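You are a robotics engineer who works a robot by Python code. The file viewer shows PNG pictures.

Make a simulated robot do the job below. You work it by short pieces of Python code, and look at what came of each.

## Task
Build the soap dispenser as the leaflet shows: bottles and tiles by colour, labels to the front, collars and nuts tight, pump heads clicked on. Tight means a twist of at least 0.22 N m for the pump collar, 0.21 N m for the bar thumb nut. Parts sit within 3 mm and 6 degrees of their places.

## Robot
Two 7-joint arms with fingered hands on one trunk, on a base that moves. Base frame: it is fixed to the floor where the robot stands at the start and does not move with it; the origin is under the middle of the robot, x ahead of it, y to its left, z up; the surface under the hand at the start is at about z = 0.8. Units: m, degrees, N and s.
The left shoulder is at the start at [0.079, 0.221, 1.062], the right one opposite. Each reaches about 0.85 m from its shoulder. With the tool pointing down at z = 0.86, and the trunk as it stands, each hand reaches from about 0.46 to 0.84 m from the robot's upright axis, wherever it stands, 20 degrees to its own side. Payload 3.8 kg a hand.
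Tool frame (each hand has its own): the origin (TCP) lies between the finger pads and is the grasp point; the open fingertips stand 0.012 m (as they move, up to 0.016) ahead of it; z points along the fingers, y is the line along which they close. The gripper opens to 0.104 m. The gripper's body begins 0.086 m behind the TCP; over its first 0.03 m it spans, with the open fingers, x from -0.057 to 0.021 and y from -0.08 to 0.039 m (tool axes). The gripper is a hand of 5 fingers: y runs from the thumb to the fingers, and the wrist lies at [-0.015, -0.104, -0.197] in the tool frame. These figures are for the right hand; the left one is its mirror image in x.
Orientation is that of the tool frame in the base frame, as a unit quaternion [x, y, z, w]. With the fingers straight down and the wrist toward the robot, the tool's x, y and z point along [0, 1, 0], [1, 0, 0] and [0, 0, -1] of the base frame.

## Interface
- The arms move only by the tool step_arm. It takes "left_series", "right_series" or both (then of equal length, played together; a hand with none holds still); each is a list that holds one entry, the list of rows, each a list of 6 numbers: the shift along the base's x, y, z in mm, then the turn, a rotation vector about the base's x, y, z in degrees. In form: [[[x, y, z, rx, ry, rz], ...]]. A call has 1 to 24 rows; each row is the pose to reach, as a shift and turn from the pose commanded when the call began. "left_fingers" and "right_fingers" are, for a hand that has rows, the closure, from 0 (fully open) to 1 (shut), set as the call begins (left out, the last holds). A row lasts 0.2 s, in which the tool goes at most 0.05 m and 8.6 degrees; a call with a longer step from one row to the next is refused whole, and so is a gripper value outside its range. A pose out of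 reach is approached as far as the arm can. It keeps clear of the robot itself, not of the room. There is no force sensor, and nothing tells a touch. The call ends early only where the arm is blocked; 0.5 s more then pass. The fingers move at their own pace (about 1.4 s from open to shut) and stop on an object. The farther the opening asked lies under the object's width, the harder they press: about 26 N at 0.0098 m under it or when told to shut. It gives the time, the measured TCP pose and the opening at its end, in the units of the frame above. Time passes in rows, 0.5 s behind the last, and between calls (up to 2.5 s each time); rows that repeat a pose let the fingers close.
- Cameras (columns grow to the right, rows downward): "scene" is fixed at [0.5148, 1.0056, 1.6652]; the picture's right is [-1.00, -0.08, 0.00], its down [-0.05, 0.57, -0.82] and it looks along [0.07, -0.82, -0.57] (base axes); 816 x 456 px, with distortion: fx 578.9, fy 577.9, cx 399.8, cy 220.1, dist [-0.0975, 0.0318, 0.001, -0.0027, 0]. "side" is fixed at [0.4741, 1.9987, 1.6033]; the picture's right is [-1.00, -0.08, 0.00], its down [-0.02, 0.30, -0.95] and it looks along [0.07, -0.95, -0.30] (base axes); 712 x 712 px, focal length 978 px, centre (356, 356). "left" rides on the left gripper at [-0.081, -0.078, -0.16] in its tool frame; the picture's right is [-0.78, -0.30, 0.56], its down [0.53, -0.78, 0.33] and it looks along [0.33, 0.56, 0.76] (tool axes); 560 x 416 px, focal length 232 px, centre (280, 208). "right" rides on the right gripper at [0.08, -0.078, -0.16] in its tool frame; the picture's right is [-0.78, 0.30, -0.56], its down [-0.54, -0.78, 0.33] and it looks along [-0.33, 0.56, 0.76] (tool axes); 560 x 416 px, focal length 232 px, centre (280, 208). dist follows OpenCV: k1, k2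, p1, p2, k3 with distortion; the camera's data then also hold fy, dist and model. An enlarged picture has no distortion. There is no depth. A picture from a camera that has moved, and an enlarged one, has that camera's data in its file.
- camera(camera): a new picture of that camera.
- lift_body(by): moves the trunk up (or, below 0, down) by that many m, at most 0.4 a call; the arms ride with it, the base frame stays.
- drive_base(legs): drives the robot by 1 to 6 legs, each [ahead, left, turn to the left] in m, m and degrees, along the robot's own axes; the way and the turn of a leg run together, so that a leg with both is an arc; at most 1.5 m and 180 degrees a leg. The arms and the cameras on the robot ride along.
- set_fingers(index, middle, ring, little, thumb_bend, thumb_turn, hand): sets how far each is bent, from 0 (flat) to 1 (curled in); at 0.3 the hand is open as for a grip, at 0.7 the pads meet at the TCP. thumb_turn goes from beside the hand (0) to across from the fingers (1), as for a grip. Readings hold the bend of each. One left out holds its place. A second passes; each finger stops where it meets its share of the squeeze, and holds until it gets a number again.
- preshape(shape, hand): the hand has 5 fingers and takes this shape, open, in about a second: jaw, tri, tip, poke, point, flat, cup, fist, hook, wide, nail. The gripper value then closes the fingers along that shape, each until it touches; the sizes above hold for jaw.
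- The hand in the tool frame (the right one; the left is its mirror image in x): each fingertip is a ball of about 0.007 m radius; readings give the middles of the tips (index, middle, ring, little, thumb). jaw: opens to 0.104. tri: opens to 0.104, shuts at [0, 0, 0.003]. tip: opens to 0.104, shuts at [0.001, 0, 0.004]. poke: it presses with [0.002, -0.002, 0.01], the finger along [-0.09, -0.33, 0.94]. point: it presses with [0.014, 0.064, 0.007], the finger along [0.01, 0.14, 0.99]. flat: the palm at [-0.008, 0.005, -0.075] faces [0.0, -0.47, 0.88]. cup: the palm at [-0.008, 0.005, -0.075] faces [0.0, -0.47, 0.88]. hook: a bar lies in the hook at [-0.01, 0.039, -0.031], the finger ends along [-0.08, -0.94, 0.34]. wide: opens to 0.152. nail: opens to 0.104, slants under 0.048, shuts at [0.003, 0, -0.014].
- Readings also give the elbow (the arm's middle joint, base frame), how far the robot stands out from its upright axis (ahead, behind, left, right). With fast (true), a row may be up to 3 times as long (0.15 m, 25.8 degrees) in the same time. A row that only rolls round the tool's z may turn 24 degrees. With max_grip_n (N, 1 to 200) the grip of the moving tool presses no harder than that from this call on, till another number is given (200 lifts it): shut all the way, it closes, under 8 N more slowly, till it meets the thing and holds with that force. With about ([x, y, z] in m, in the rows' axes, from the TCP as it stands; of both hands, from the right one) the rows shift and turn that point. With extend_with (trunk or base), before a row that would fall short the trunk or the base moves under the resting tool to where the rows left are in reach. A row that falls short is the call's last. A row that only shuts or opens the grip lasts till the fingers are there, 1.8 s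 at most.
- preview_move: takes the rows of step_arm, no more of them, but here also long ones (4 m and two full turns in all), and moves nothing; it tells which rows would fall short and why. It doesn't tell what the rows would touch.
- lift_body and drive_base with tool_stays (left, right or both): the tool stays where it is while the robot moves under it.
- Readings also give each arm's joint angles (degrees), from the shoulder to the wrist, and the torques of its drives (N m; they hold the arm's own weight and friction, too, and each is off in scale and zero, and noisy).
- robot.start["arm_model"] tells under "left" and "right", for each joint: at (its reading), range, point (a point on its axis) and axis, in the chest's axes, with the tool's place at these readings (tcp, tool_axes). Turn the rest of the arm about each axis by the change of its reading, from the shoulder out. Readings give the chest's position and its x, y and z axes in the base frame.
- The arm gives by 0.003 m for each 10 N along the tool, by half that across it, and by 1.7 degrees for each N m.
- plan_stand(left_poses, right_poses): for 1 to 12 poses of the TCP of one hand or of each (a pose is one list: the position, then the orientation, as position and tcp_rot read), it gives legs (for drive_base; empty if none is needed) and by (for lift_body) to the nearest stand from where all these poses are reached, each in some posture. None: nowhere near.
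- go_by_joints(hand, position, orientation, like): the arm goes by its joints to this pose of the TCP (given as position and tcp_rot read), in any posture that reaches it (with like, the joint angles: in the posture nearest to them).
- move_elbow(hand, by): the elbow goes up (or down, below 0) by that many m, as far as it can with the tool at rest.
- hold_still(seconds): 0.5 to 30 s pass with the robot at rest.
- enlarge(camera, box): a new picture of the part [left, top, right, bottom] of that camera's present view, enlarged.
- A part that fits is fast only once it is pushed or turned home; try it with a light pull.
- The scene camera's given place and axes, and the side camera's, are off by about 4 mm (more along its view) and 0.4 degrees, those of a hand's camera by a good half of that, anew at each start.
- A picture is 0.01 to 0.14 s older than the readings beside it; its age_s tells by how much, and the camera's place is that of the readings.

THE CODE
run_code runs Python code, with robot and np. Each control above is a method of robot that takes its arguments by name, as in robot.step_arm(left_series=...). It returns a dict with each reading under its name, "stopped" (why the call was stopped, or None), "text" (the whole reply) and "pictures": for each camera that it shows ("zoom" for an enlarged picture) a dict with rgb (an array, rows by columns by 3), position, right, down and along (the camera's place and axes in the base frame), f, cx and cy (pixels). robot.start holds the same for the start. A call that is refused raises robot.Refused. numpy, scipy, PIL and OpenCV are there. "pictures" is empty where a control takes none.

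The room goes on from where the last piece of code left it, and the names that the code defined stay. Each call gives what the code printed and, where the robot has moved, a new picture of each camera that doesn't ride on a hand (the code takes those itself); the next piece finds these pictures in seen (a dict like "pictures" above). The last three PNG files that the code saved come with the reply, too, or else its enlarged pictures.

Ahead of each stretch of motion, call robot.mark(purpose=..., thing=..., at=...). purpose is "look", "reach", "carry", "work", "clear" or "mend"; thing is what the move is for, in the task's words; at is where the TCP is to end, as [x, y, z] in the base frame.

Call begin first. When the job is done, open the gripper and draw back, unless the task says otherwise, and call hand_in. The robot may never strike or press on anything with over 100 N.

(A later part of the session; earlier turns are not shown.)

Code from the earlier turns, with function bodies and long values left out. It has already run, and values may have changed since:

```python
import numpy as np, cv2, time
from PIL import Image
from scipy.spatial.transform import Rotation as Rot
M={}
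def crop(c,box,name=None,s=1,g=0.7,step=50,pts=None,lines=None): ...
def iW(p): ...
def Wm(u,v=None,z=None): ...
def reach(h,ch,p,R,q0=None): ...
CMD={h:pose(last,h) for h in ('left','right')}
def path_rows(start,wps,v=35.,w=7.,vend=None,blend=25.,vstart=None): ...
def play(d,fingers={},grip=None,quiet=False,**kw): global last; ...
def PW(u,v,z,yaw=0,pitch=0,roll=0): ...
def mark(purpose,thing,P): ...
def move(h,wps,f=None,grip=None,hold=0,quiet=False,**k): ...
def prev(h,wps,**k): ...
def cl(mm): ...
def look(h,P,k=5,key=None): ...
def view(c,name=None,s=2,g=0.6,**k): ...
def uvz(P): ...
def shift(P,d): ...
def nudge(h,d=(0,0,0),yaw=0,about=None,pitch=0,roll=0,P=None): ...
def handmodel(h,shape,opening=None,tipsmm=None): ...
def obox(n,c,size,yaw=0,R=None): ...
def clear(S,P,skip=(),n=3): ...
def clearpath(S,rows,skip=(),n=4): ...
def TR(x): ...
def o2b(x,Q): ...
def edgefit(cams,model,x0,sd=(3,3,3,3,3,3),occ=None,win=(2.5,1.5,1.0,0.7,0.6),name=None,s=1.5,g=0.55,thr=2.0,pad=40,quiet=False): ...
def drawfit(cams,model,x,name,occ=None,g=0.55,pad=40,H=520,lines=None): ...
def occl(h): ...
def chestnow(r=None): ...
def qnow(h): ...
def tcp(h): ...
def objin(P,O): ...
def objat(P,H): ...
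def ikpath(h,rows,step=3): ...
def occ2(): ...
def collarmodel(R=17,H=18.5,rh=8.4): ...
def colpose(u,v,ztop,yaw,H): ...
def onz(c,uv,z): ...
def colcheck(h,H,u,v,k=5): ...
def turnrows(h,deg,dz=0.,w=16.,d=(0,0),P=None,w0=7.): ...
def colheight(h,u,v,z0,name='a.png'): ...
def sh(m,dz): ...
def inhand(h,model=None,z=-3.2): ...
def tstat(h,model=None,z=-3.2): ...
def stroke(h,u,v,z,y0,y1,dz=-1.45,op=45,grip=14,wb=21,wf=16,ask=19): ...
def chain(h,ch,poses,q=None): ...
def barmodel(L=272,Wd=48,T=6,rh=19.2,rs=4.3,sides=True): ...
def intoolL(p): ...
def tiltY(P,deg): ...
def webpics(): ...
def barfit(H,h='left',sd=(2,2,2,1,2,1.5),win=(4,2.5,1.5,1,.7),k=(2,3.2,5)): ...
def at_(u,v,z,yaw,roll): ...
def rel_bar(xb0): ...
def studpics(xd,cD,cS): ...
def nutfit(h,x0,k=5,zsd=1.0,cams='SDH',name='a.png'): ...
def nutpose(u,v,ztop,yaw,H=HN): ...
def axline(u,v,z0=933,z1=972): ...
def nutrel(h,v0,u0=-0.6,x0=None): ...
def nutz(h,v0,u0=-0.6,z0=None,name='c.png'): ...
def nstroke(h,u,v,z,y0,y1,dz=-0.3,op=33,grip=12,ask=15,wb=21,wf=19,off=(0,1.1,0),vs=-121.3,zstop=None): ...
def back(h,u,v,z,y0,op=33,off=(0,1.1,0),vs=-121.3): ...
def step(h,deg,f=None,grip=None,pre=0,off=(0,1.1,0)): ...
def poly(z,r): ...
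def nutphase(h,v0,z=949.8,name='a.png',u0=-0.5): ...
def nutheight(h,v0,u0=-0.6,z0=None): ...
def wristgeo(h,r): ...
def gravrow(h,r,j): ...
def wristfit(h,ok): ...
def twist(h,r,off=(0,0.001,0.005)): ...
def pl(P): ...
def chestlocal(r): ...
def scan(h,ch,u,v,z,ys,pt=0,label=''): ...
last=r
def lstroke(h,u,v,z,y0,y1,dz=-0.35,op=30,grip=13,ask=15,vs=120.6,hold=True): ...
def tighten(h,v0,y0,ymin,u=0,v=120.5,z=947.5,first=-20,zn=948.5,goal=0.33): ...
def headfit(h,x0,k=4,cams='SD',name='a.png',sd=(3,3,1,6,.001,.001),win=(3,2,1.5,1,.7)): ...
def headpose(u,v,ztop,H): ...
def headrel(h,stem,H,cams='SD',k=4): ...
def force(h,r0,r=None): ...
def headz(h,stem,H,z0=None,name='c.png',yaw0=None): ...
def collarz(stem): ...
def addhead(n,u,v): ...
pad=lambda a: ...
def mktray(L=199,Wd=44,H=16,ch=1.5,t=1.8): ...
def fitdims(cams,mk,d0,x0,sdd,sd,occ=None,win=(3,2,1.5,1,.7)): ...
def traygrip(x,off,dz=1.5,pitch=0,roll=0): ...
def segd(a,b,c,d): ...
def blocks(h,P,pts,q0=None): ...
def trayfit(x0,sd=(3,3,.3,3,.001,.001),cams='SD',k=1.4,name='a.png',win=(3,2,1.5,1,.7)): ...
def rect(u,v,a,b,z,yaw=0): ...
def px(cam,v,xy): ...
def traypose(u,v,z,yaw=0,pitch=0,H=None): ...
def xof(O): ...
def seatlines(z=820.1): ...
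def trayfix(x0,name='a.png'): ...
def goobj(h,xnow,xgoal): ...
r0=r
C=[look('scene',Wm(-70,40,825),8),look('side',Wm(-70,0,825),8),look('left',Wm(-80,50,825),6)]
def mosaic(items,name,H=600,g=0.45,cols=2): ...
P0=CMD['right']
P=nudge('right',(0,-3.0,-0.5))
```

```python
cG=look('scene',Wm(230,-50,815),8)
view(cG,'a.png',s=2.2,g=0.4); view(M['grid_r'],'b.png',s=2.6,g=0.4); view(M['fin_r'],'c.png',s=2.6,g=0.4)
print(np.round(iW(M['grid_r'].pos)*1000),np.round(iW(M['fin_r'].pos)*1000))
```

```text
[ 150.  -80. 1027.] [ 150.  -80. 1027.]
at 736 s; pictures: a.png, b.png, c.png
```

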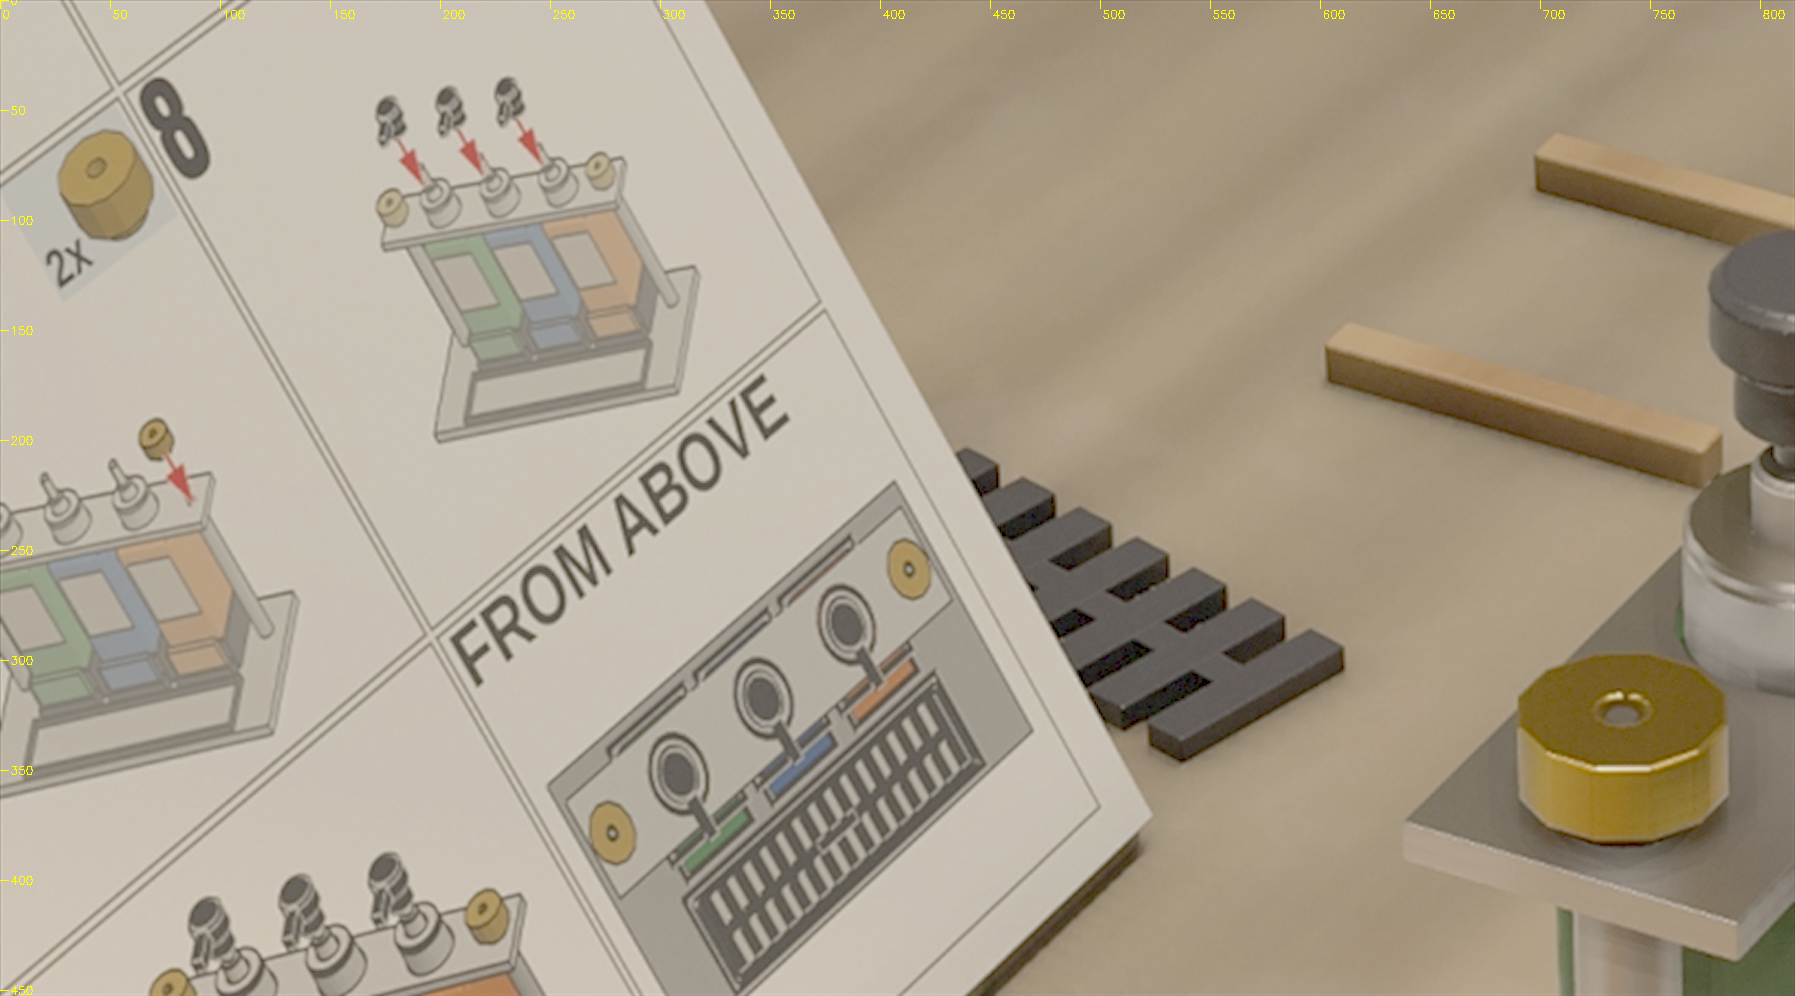

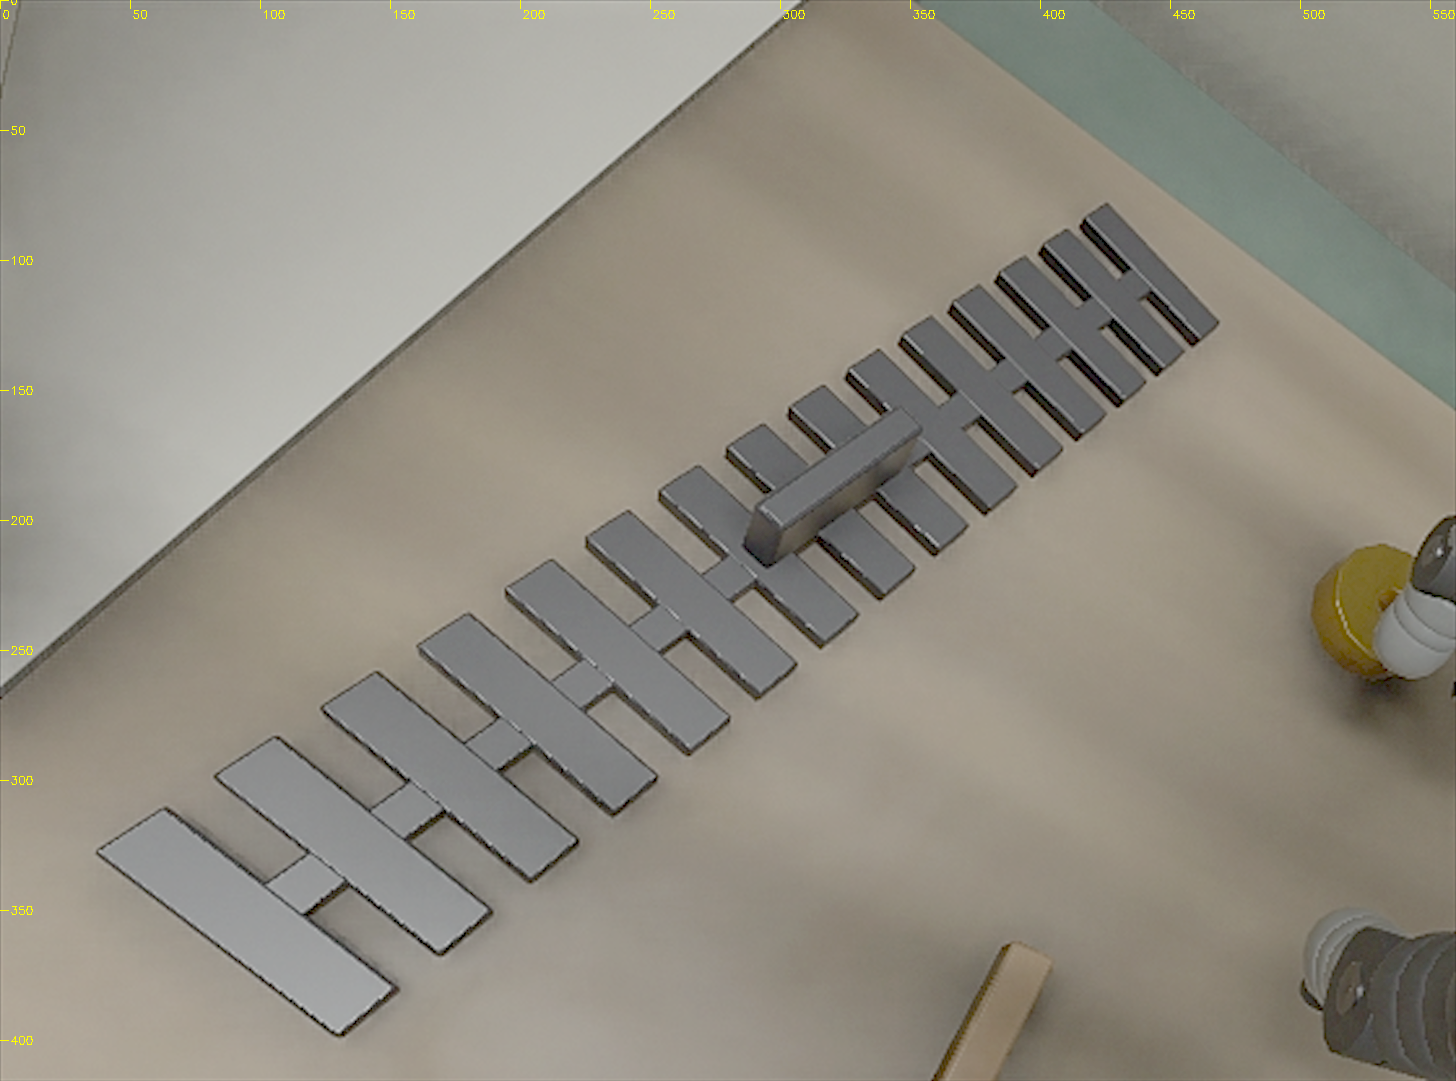

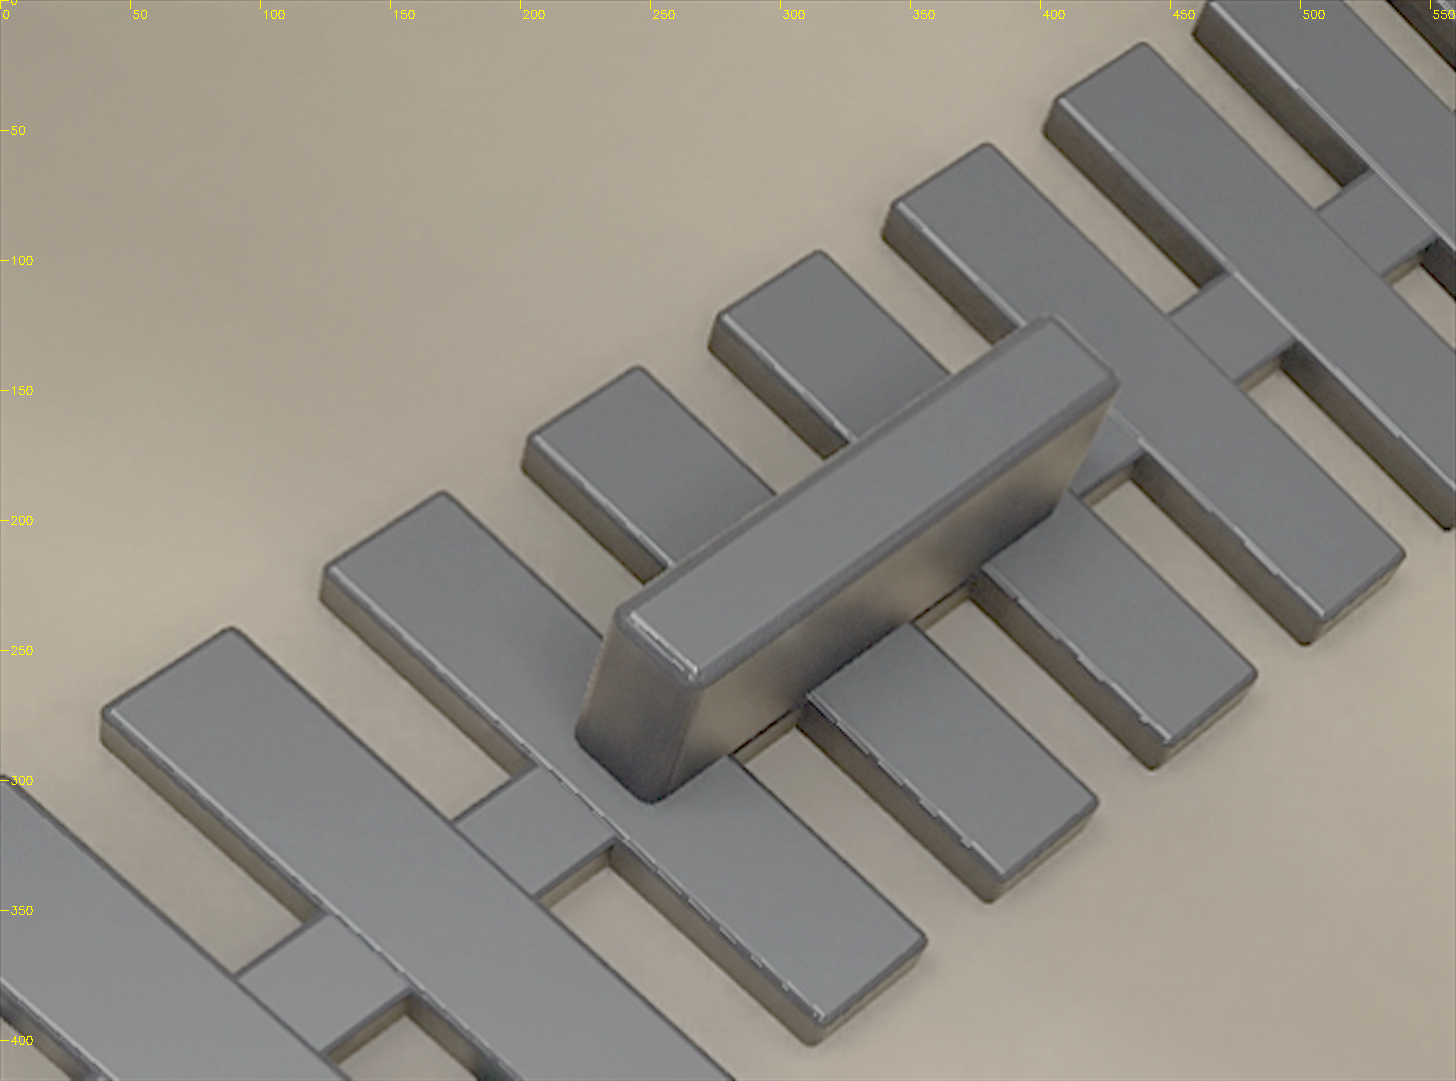

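```python
cg,cf=M['grid_r'],M['fin_r']; zt=812.2
def Z(c,xy,s,z): return onz(c,np.array(xy)/s,z)
for n,p in [('near +v',(97,852)),('near -v',(340,1035)),('far +v',(1108,204)),('far -v',(1218,322)),('slat1 b +v',(165,808)),('slat1 b -v',(397,989)),('slat2 a +v',(216,776))]: print(n,np.round(Z(cg,p,2.6,zt),1))
for n,p in [('near +v top',(1182,740)),('near +v bot',(1182,761)),('near -v top',(1343,648)),('near -v bot',(1343,669)),('slat7 -v b top',(966,448))]: print('scene',n,np.round(Z(cG,p,2.2,zt if 'top' in n else 808.2),1))
b1=Z(cf,(575,740),2.6,zt); b2=Z(cf,(650,803),2.6,zt); b3=Z(cf,(1055,513),2.6,zt); print('fin base',np.round([b1,b2,b3],1))
for z in (822,824,826,828,830):
    print(z,np.round([Z(cf,p,2.6,z)[:2] for p in [(617,610),(700,685),(1118,380),(1054,314)]],1).tolist())
print('slat h',np.round(Z(cf,(988,903),2.6,808.2),1),np.round(Z(cf,(1003,876),2.6,zt),1))
```

```text
near +v [157.4 -18.2 811.5]
near -v [148.8 -52.3 811.5]
far +v [340.4 -66.4 811.5]
far -v [331.4 -99.6 811.5]
slat1 b +v [164.5 -20.1 811.5]
slat1 b -v [155.7 -54.1 811.5]
slat2 a +v [170.1 -21.6 811.5]
scene near +v top [158.  -18.9 811.5]
scene near +v bot [158.3 -19.  807.5]
scene near -v top [149.3 -52.4 811.5]
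scene near -v bot [149.5 -52.5 807.5]
scene slat7 -v b top [232.1 -74.4 811.5]
fin base [[231.4 -52.8 811.5]
 [230.3 -57.8 811.5]
 [258.5 -65.5 811.5]]
822 [[235.1, -51.6], [233.8, -57.1], [263.1, -64.6], [264.6, -59.6]]
824 [[234.3, -51.9], [232.9, -57.3], [262.0, -64.7], [263.5, -59.8]]
826 [[233.5, -52.2], [232.1, -57.6], [260.9, -64.8], [262.4, -60.0]]
828 [[232.6, -52.5], [231.3, -57.8], [259.8, -65.0], [261.3, -60.2]]
830 [[231.8, -52.7], [230.5, -58.0], [258.7, -65.1], [260.1, -60.4]]
slat h [236.5 -75.1 807.5] [236.8 -75.  811.5]
at 736 s; pictures: none, as the robot has not moved
```

```python
def mkgrid():
    P=[]; pitch=(189-7.3)/14
    bx=lambda c,s:np.array([[c[0]+a*s[0]/2,c[1]+b*s[1]/2,c[2]+d*s[2]/2] for a in (-1,1) for b in (-1,1) for d in (-1,1)])
    for i in range(15): P.append(bx((0,(i-7)*pitch,-2),(35,7.3,4)))
    P.append(bx((0,0,-2.1),(5.5,186,3.8))); P.append(bx((0,0,9.5),(5.5,29.5,19)))
    return {'pieces':P}
GRID=mkgrid()   # origin: top of the slats, middle; long axis y
xG=edgefit([cg,cf],GRID,np.array([244.8,-59.1,811.5,75.4,0,0]),(2,2,.2,2,.001,.001),name='a.png',win=(1.5,1,.7,.5))
obox('tray',(-70.6,0,823.6),(43,199,15.2))
def gridtool(x,pitch,roll,h=17.0):
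    p=iW(o2b(x,np.array([0,0,h-3.3])))*1000   # middle of the pads on the fin
    P=PW(*p,x[3],pitch,roll); return (P[0]-P[1].apply([0,-0.001,0.0033]),P[1])
S6=handmodel('right','tri',4); S12=handmodel('right','tri',14); xGT=np.array([-70.6,0,822.5,0,0,0]); ch=chestnow()
for pt in (8,11):
    for ro in (-8,-12,-16):
        A=gridtool(xG,pt,ro); B=gridtool(xGT,pt,ro)
        qa,ea,ma,Ja=reach('right',ch,*A,np.radians([105,36,-106,57,88,-42,-30])); qb,eb,mb,Jb=reach('right',ch,*B,qnow('right'))
        print(pt,ro,'pick m%.0f e%.1f'%(ma,ea*1000),np.round(np.degrees(qa)),'place m%.0f'%mb,np.round(np.degrees(qb)),clear(S12,A,('head','nut','board'),1),clear(S6,B,('head','nutR','nutL','tray','base'),2))
print({k:last[k] for k in last if 'out' in k or 'ahead' in k or 'stand' in k})
```

```text
fit [244.68 -59.   811.75  75.12   0.     0.  ] sd [0.03 0.03 0.06 0.03 0.   0.  ] n [900, 514]
8 -8 pick m9 e1.5 [ 94.   0. -68.  11. 109. -63. -80.] place m18 [ 118.   15. -112.  126.   52.  -91.  113.] [(30.9, 'leaflet', (13, 29, -78))] [(6.3, 'tiles', (9, 19, -6)), (7.1, 'b_blue', (-8, 32, -30))]
8 -12 pick m29 e0.0 [ 90.  10. -72.  31. 107. -57. -72.] place m20 [ 119.   11. -113.  124.   55.  -92.  112.] [(28.2, 'leaflet', (13, 29, -78))] [(6.1, 'tiles', (9, 19, -6)), (7.2, 'b_blue', (-8, 32, -30))]
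8 -16 pick m38 e0.0 [ 89.  15. -74.  41. 105. -52. -69.] place m22 [ 121.    8. -114.  121.   58.  -93.  110.] [(25.9, 'leaflet', (13, 29, -78))] [(6.0, 'tiles', (9, 19, -6)), (7.2, 'b_blue', (-8, 32, -30))]
11 -8 pick m9 e0.5 [ 93.   1. -66.  11. 111. -63. -83.] place m17 [ 118.   14. -113.  127.   49.  -93.  115.] [(34.4, 'leaflet', (13, 29, -78))] [(7.3, 'tiles', (9, 19, -6)), (9.1, 'b_blue', (-8, 32, -30))]
11 -12 pick m30 e0.0 [ 89.  11. -70.  32. 109. -56. -75.] place m19 [ 120.   10. -114.  125.   52.  -93.  114.] [(31.9, 'leaflet', (13, 29, -78))] [(7.1, 'tiles', (9, 19, -6)), (9.2, 'b_blue', (-8, 32, -30))]
11 -16 pick m39 e0.0 [ 88.  16. -72.  42. 107. -51. -72.] place m20 [ 121.    7. -115.  123.   55.  -95.  112.] [(29.8, 'leaflet', (13, 29, -78))] [(6.8, 'tiles', (9, 19, -6)), (9.3, 'b_blue', (-8, 32, -30))]
{"right joints allow a turn about the tool's z of": [60.0, -90.0], 'stands out': [0.515, 0.376, 0.605, 0.329]}
at 736 s; pictures: a.png
```

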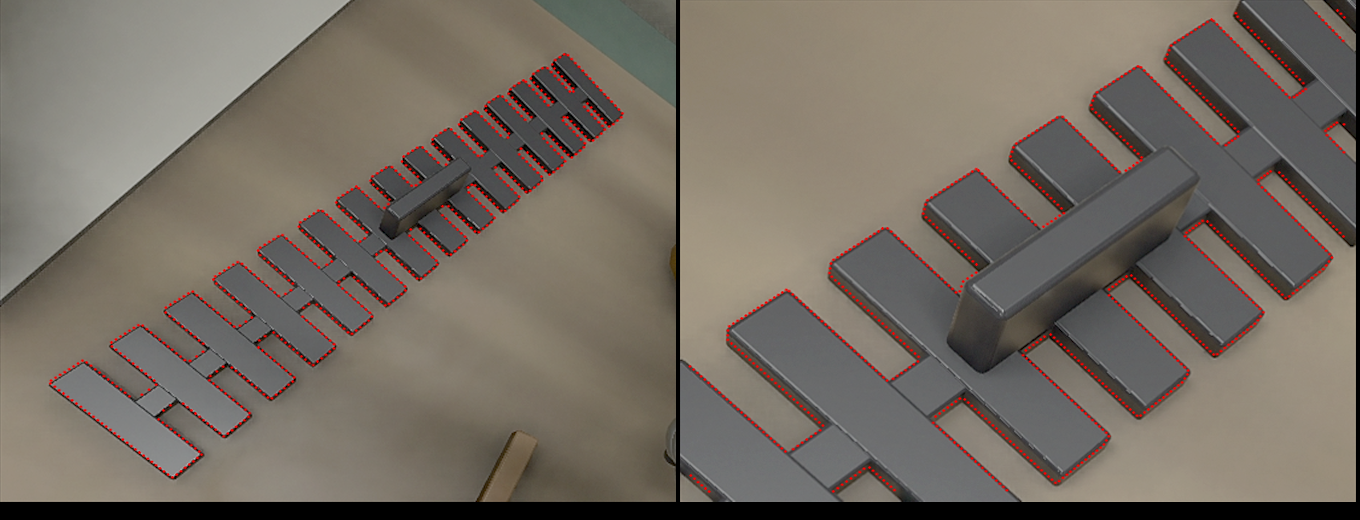

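```python
PG=gridtool(xG,9,-12,16.3); PGh=shift(PG,(-4,0,32)); print(uvz(PG))
P0=nudge('right',(0.8,1.6,-0.8)); 
wps=[shift(P0,(-1,0,26)),PW(-108,10,940,2,4,-3),PW(-88,-25,1028,12,2,-5),PW(40,-55,1030,35,4,-8),PW(170,-66,965,62,8,-11),shift(PGh,(-10,-2,25)),PGh]
Rr=path_rows(P0,wps,v=38,blend=35)
print(len(Rr),clearpath(handmodel('right','tri',16),Rr[1:],('head','nutR','nutL'),5)); ikpath('right',Rr,1); prev('right',[P0]+wps,v=38,blend=35)
```

```text
[244.11 -58.36 828.09  75.12   9.   -12.  ]
18 [(23.7, 'leaflet', (-8, 39, -30), 14), (25.6, 'h_bluen', (-8, 39, -30), 2), (27.1, 'b_blue', (-8, 39, -30), 0), (28.2, 'bar', (-8, 39, -30), 0), (31.0, 'b_green', (-8, 39, -30), 0)]
ik margin/elbow z 18/1152 16/1177 13/1201 13/1212 13/1215 15/1211 19/1193 23/1171 29/1151 35/1132 41/1111 48/1091 55/1074 54/1056 49/1039 43/1029 37/1025 35/1023 34/1022 [ 87.  11. -56.  38.  91. -63. -67.]
every row is in reach
right fingertips at the last pose, as now bent (base frame): [[0.804, -0.309, 0.857], [0.818, -0.319, 0.861], [0.805, -0.338, 0.927], [0.813, -0.346, 0.934], [0.802, -0.324, 0.858]]
at 736 s; pictures: scene, side
```

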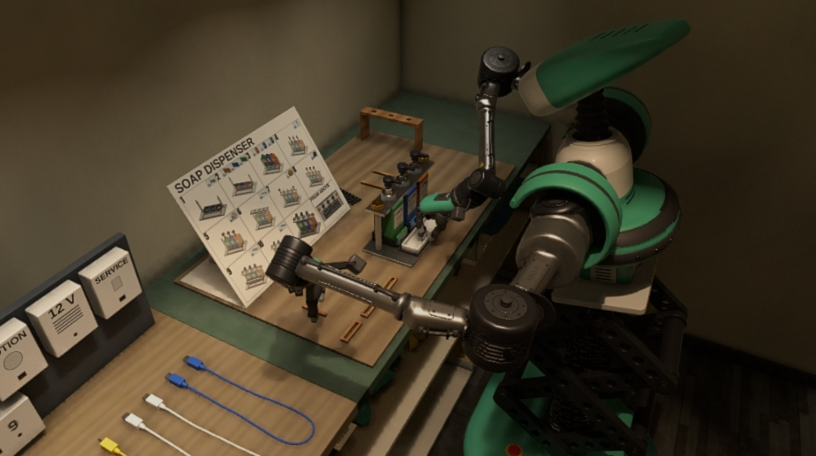

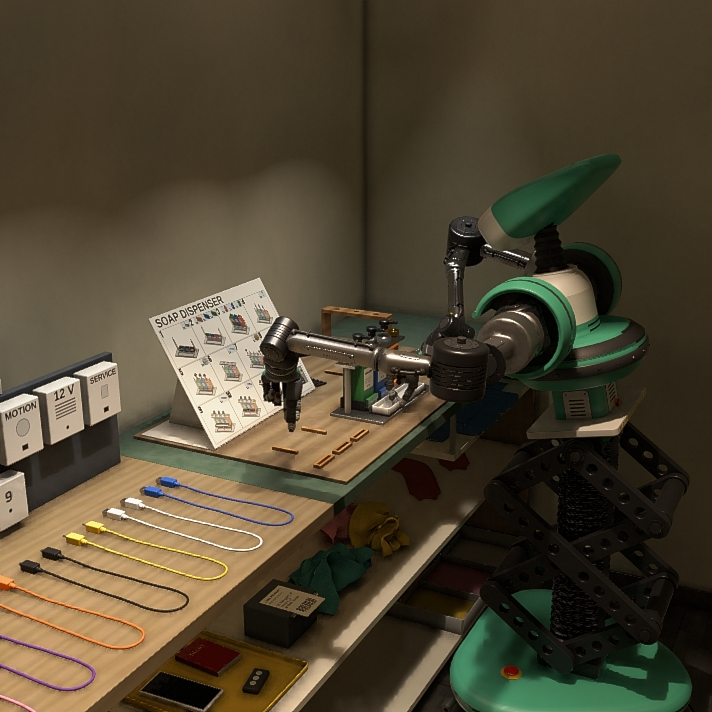

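```python
A1=shift(P0,(0,0,7)); A2=shift(P0,(0,0,22))
Rr=[P0]*3+[A1,A2]+path_rows(A2,wps[1:],v=38,blend=35,vstart=22)
print(len(Rr),clearpath(handmodel('right','tri',16),Rr[5:],('head','nutR','nutL'),3))
mark('reach','drip grid',PG)
r=play({'right':Rr},{'right':cl(15)}); r0=r
oc=occl('right'); cR=look('right',Wm(240,-59,815),1.6)
xg=edgefit([cR],GRID,xG,(3,3,.3,2,.001,.001),oc,name='a.png',win=(2.2,1.5,1,.7,.5))
mosaic([('scene',(-70,98,824),10,36),('side',(-70,98,824),12,36),('scene',(-70,-98,824),10,36),('side',(-70,-98,824),12,36)],'b.png')
```

```text
22 [(23.6, 'leaflet', (-8, 39, -30), 14), (25.7, 'b_blue', (-8, 39, -30), 0), (25.8, 'h_bluen', (-8, 39, -30), 2)]
right uvz [237.8 -56.  861.2] yaw/pitch/roll [ 75.2   9.1 -12.1] open 0.0157 tri q [93.4, 14.5, -77.7, 39.2, 111.7, -55.5, -67.7]
   err mm [-2.4  2.3  1.1] deg [ 0.09 -0.14  0.09] t 741.0
fit [245.38 -59.81 812.65  75.12   0.     0.  ] sd [0.08 0.07 0.14 0.05 0.   0.  ] n [410]
at 741 s; pictures: scene, side, a.png, b.png
```

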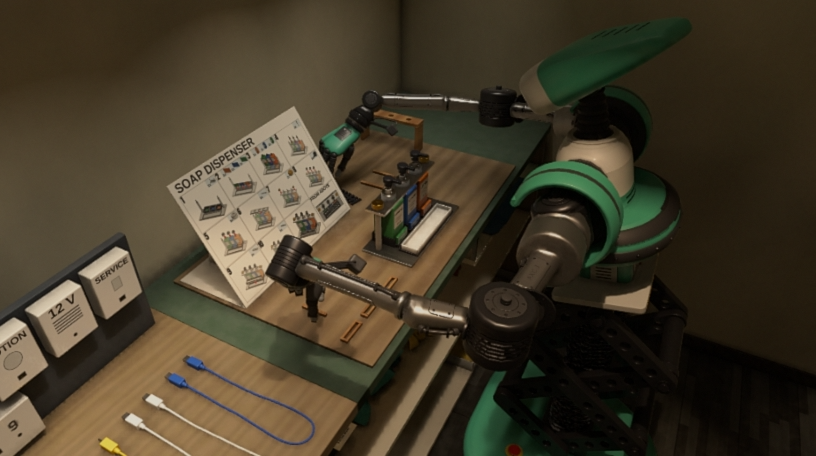

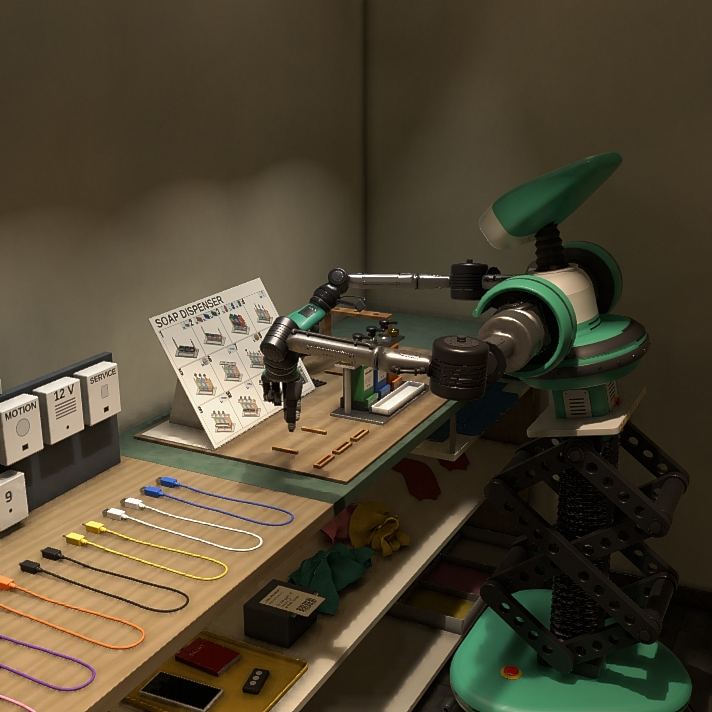

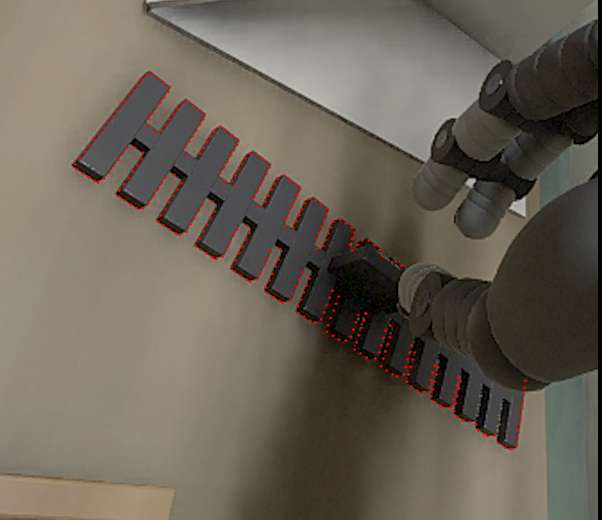

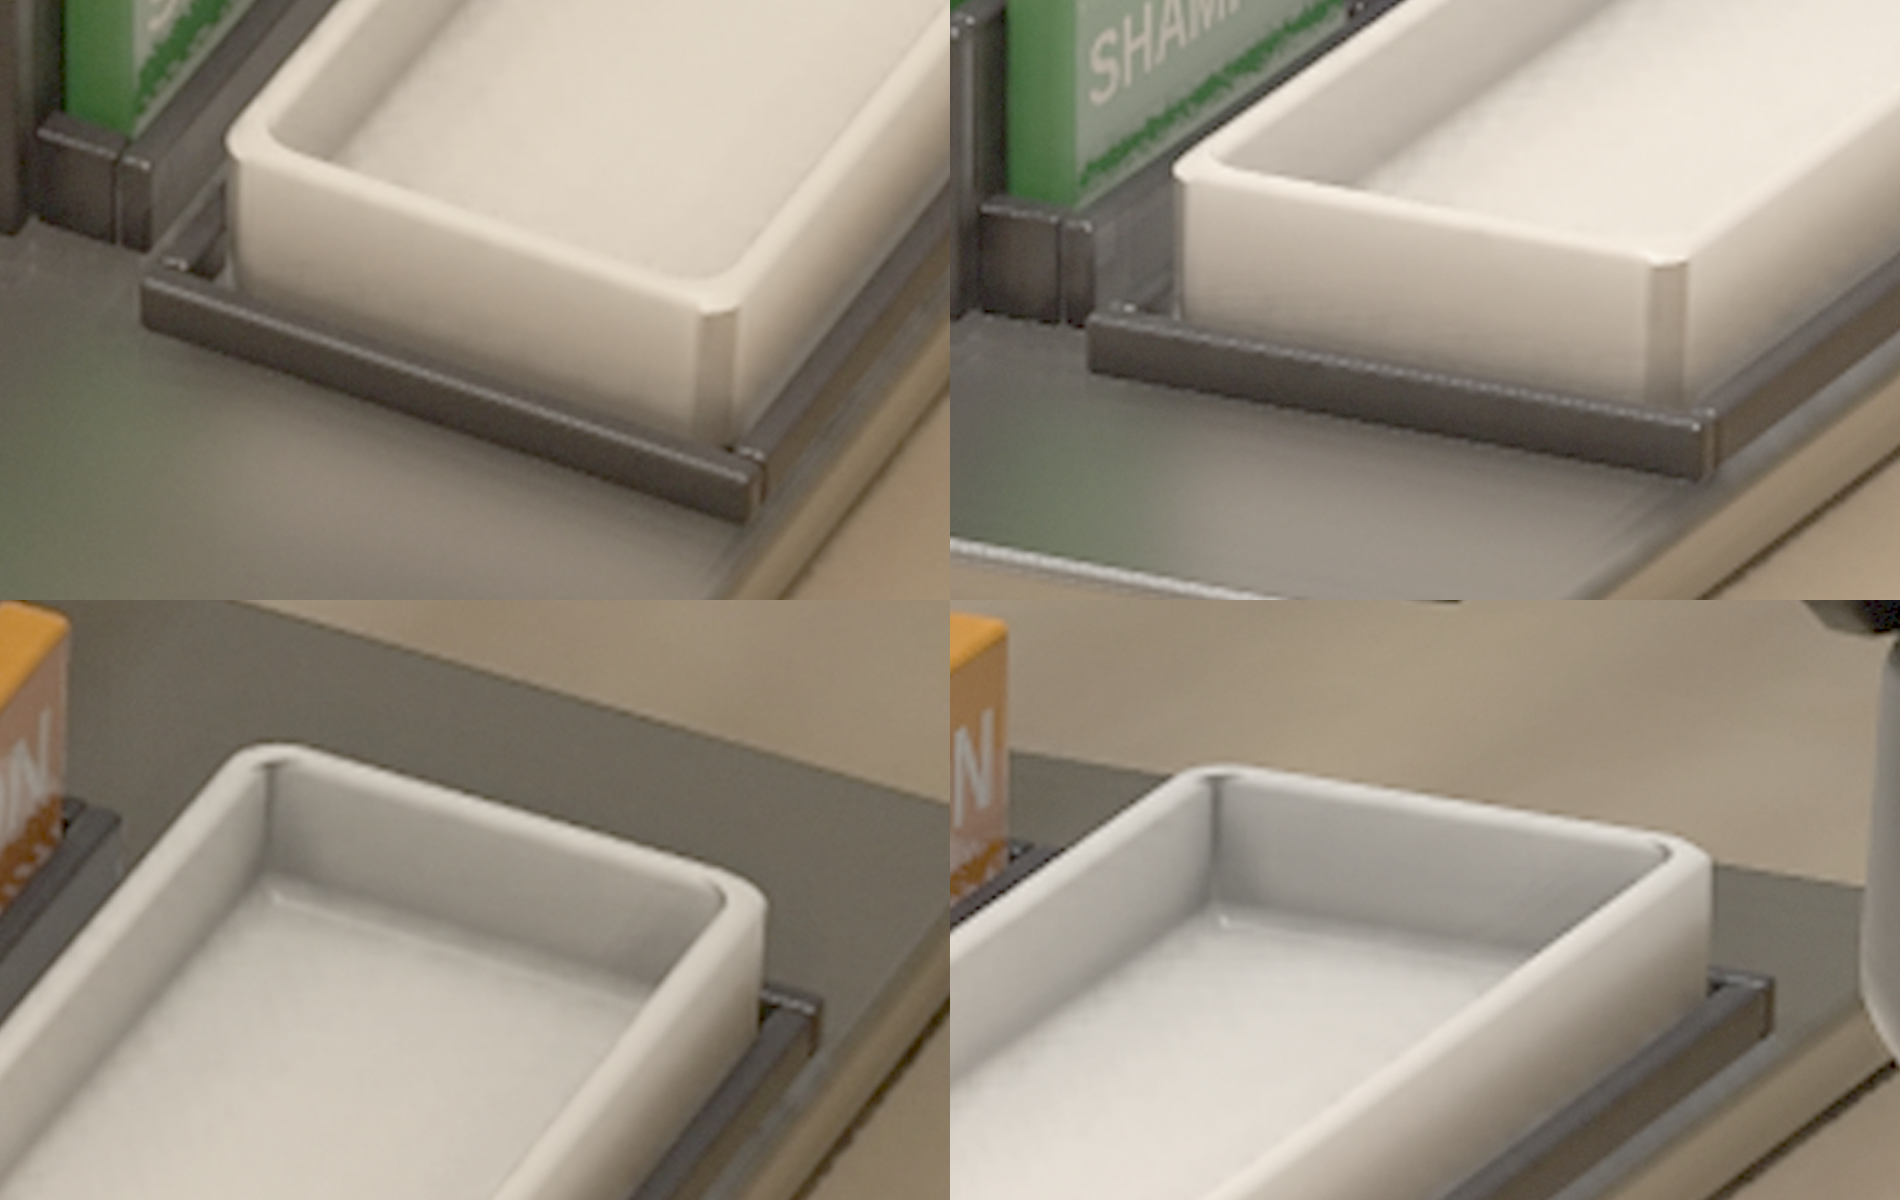

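```python
def mktraytop(L=199,Wd=43):
    a,b=Wd/2,L/2
    return {'curves':[np.array([(a,96,0),(a,-96,0)]),np.array([(a-3,-b,0),(-a+3,-b,0)]),np.array([(a-.6,b-.6,-1),(a-.6,b-.6,-9)]),np.array([(-a+.6,-b+.6,-1.5),(-a+.6,-b+.6,-9)])]}
C=[look('scene',Wm(-70,0,825),6),look('side',Wm(-70,0,825),8)]
xtr=edgefit(C,mktraytop(),np.array([-71,-0.5,831,-0.2,0,0]),(2,2,2,1,.001,1),name='c.png',win=(1.5,1,.7,.5)); 
xg2=xg.copy(); xg2[2]=812.0
PG=gridtool(xg2,9,-12,16.3); P=shift(PG,(1.5,-1.5,-0.5)); print(uvz(PG)); mark('reach','drip grid',PG)
r=move('right',[shift(P,(0,0,14)),P],v=8,blend=6); print(force('right',r0))
oc=occl('right'); cR=look('right',Wm(240,-59,815),1.8)
xg=edgefit([cR],GRID,xg,(3,3,.5,2,.001,.001),oc,name='a.png',win=(2,1.5,1,.7,.5)); Pt=tcp('right')
print('fin pad point in tool',np.round(objin(Pt,(iW(o2b(xg,np.array([0,0,13.])))*1000,Rot.identity()))[0],1))
view(look('right',Pt[0],5),'b.png',s=2,g=0.35)
```

```text
fit [-70.51  -1.57 831.34  -0.39   0.     0.07] sd [0.09 0.23 0.1  0.05 0.   0.06] n [141, 148]
[244.82 -59.17 828.34  75.12   9.   -12.  ]
right uvz [245.5 -59.7 827.9] yaw/pitch/roll [ 75.2   9.1 -12.1] open 0.0157 tri q [90.9, 10.1, -75.6, 30.1, 112.3, -55.7, -74.6]
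   err mm [-0.8  0.9  0. ] deg [ 0.09 -0.14  0.08] t 742.6
[-0.6  0.4 -0.8]
fit [245.58 -58.53 812.23  75.22   0.     0.  ] sd [0.06 0.08 0.12 0.05 0.   0.  ] n [416]
fin pad point in tool [1.  0.5 2.8]
at 743 s; pictures: scene, side, c.png, a.png, b.png
```

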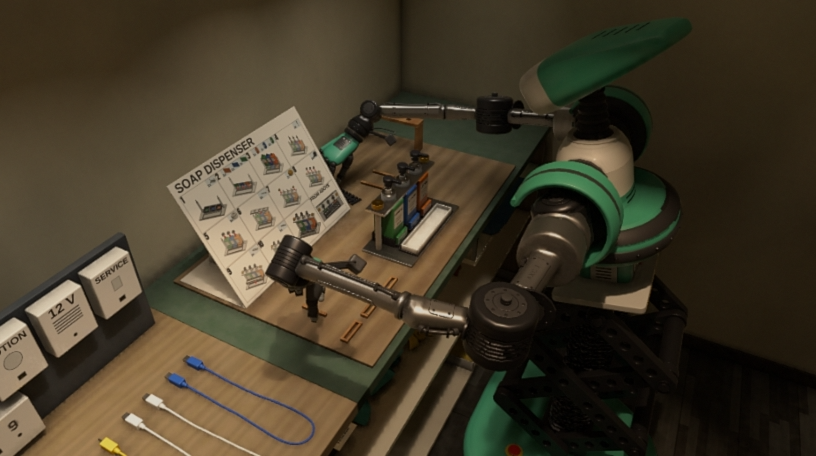

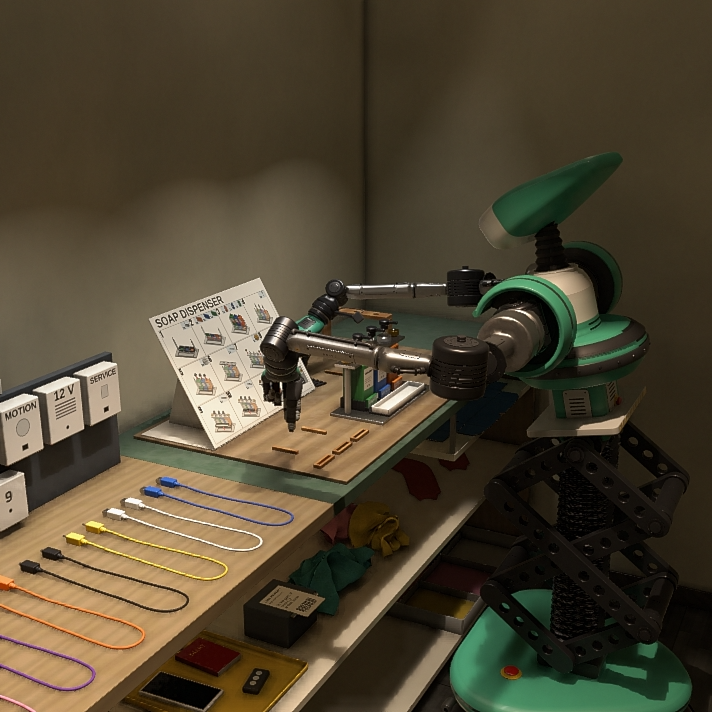

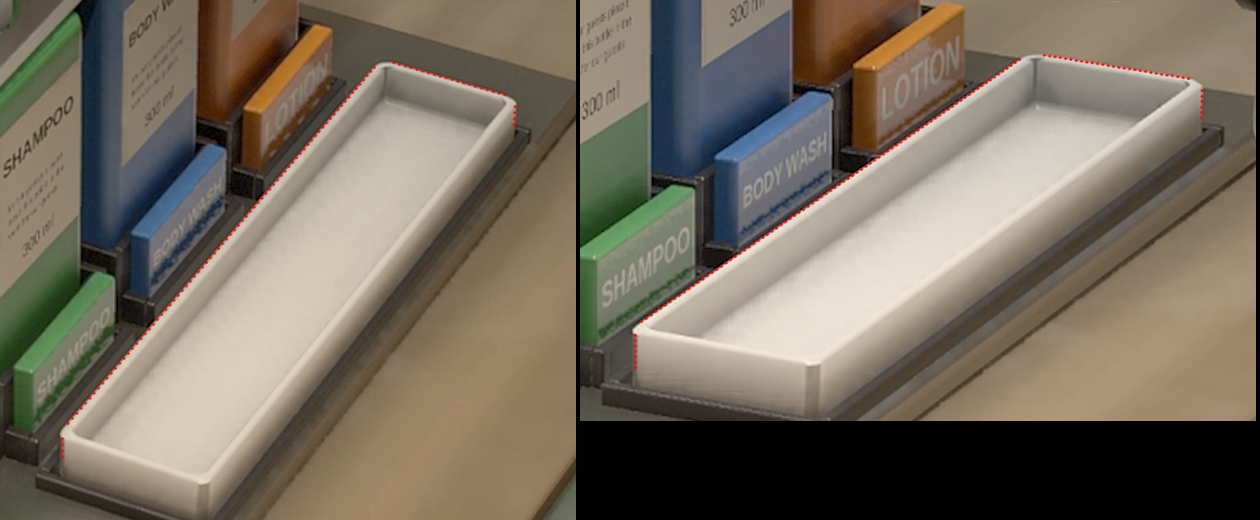

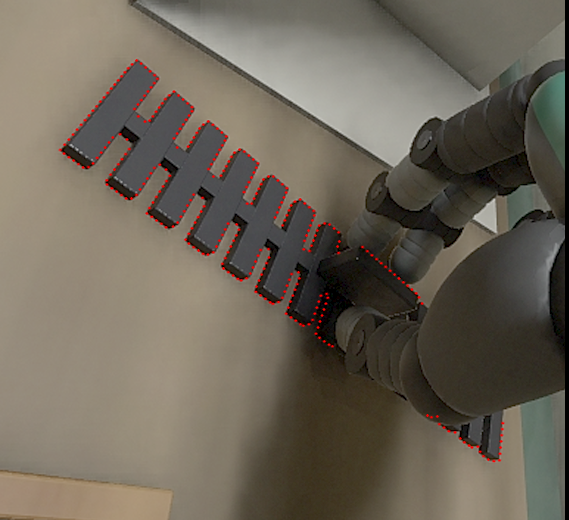

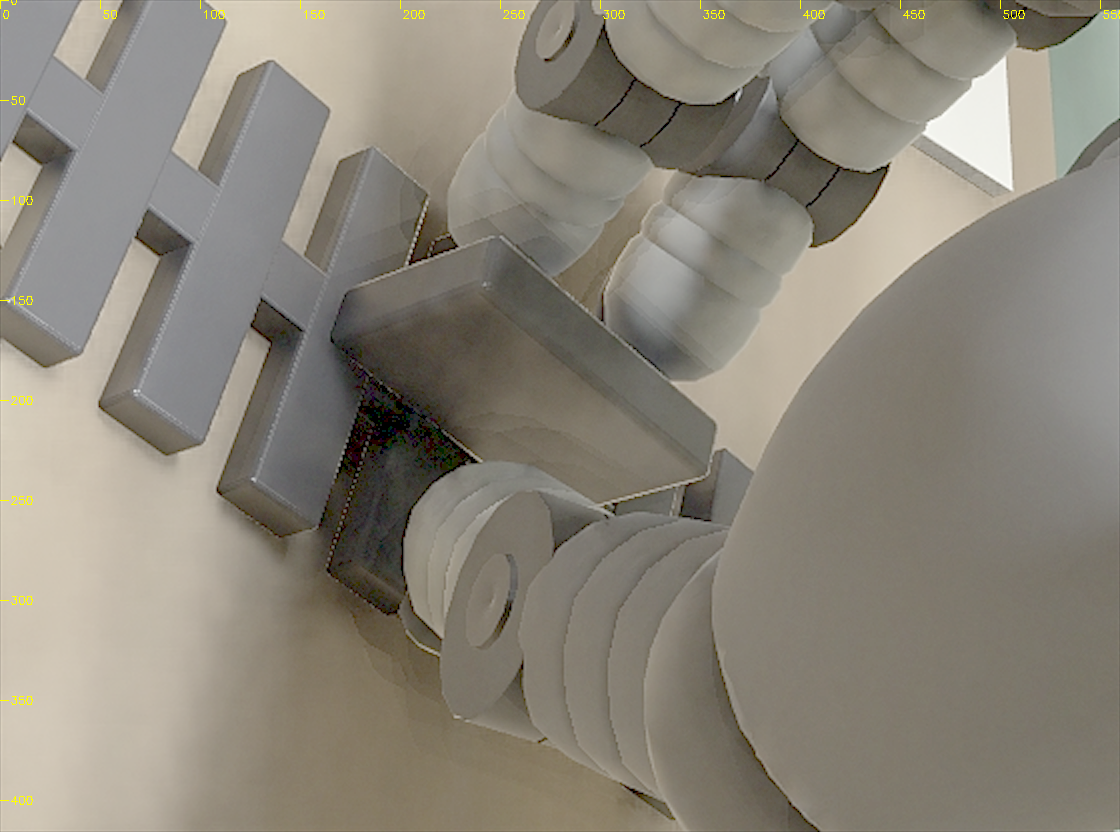

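```python
P0=CMD['right']; P=nudge('right',(-12,0,34)); mark('carry','drip grid',P)
Hg0=objin(tcp('right'),TR(xg))
r=play({'right':[P0]*4+path_rows(P0,[shift(P0,(0,0,10)),P],v=10,blend=5)},{'right':1.0},grip=16); print(np.round(np.array(last['right_fingertips'])*1000,1))
def gridfit(x0,cams='',sd=(3,3,3,3,8,4),name='a.png',win=(3,2.2,1.5,1,.7,.5),k=1.8):
    oc=occl('right'); C=[look({'S':'scene','D':'side'}[c],Wm(*x0[:3]),{'S':6,'D':8}[c]) for c in cams]; cR=look('right',Wm(*x0[:3]),k)
    x=edgefit(C+[cR],GRID,x0,sd,oc,win=win); drawfit(C+[cR],GRID,x,name,oc,0.45,30,900 if not cams else 520); Pt=tcp('right'); print('tcp',uvz(Pt),'in tool',np.round(objin(Pt,TR(x))[0],1)); return x,C+[cR]
x0=xof(objat(tcp('right'),Hg0)); print(np.round(x0,1)); x,C=gridfit(x0)
```

```text
right uvz [231.7 -60.1 864.4] yaw/pitch/roll [ 75.2   8.9 -12.2] open 0.0028 tri q [94.0, 17.4, -79.8, 43.8, 112.7, -54.3, -65.7]
   err mm [-2.6  0.6  2.5] deg [-0.14 -0.16  0.06] t 745.2
[[  8.9   6.8   3.9]
 [ -8.2   8.    2.8]
 [-24.8  -4.3 -65.3]
 [-37.   -6.3 -69.7]
 [ -0.5  -8.3   1.8]]
[231.8 -59.5 849.1  75.2  -0.2  -0.1]
fit [231.72 -60.6  849.42  77.35   2.58  -0.68] sd [0.08 0.07 0.12 0.07 0.24 0.12] n [449]
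tcp [231.93 -60.48 864.93  75.15   8.93 -12.18] in tool [ 3.4 -2.5 14.9]
at 745 s; pictures: scene, side, a.png
```

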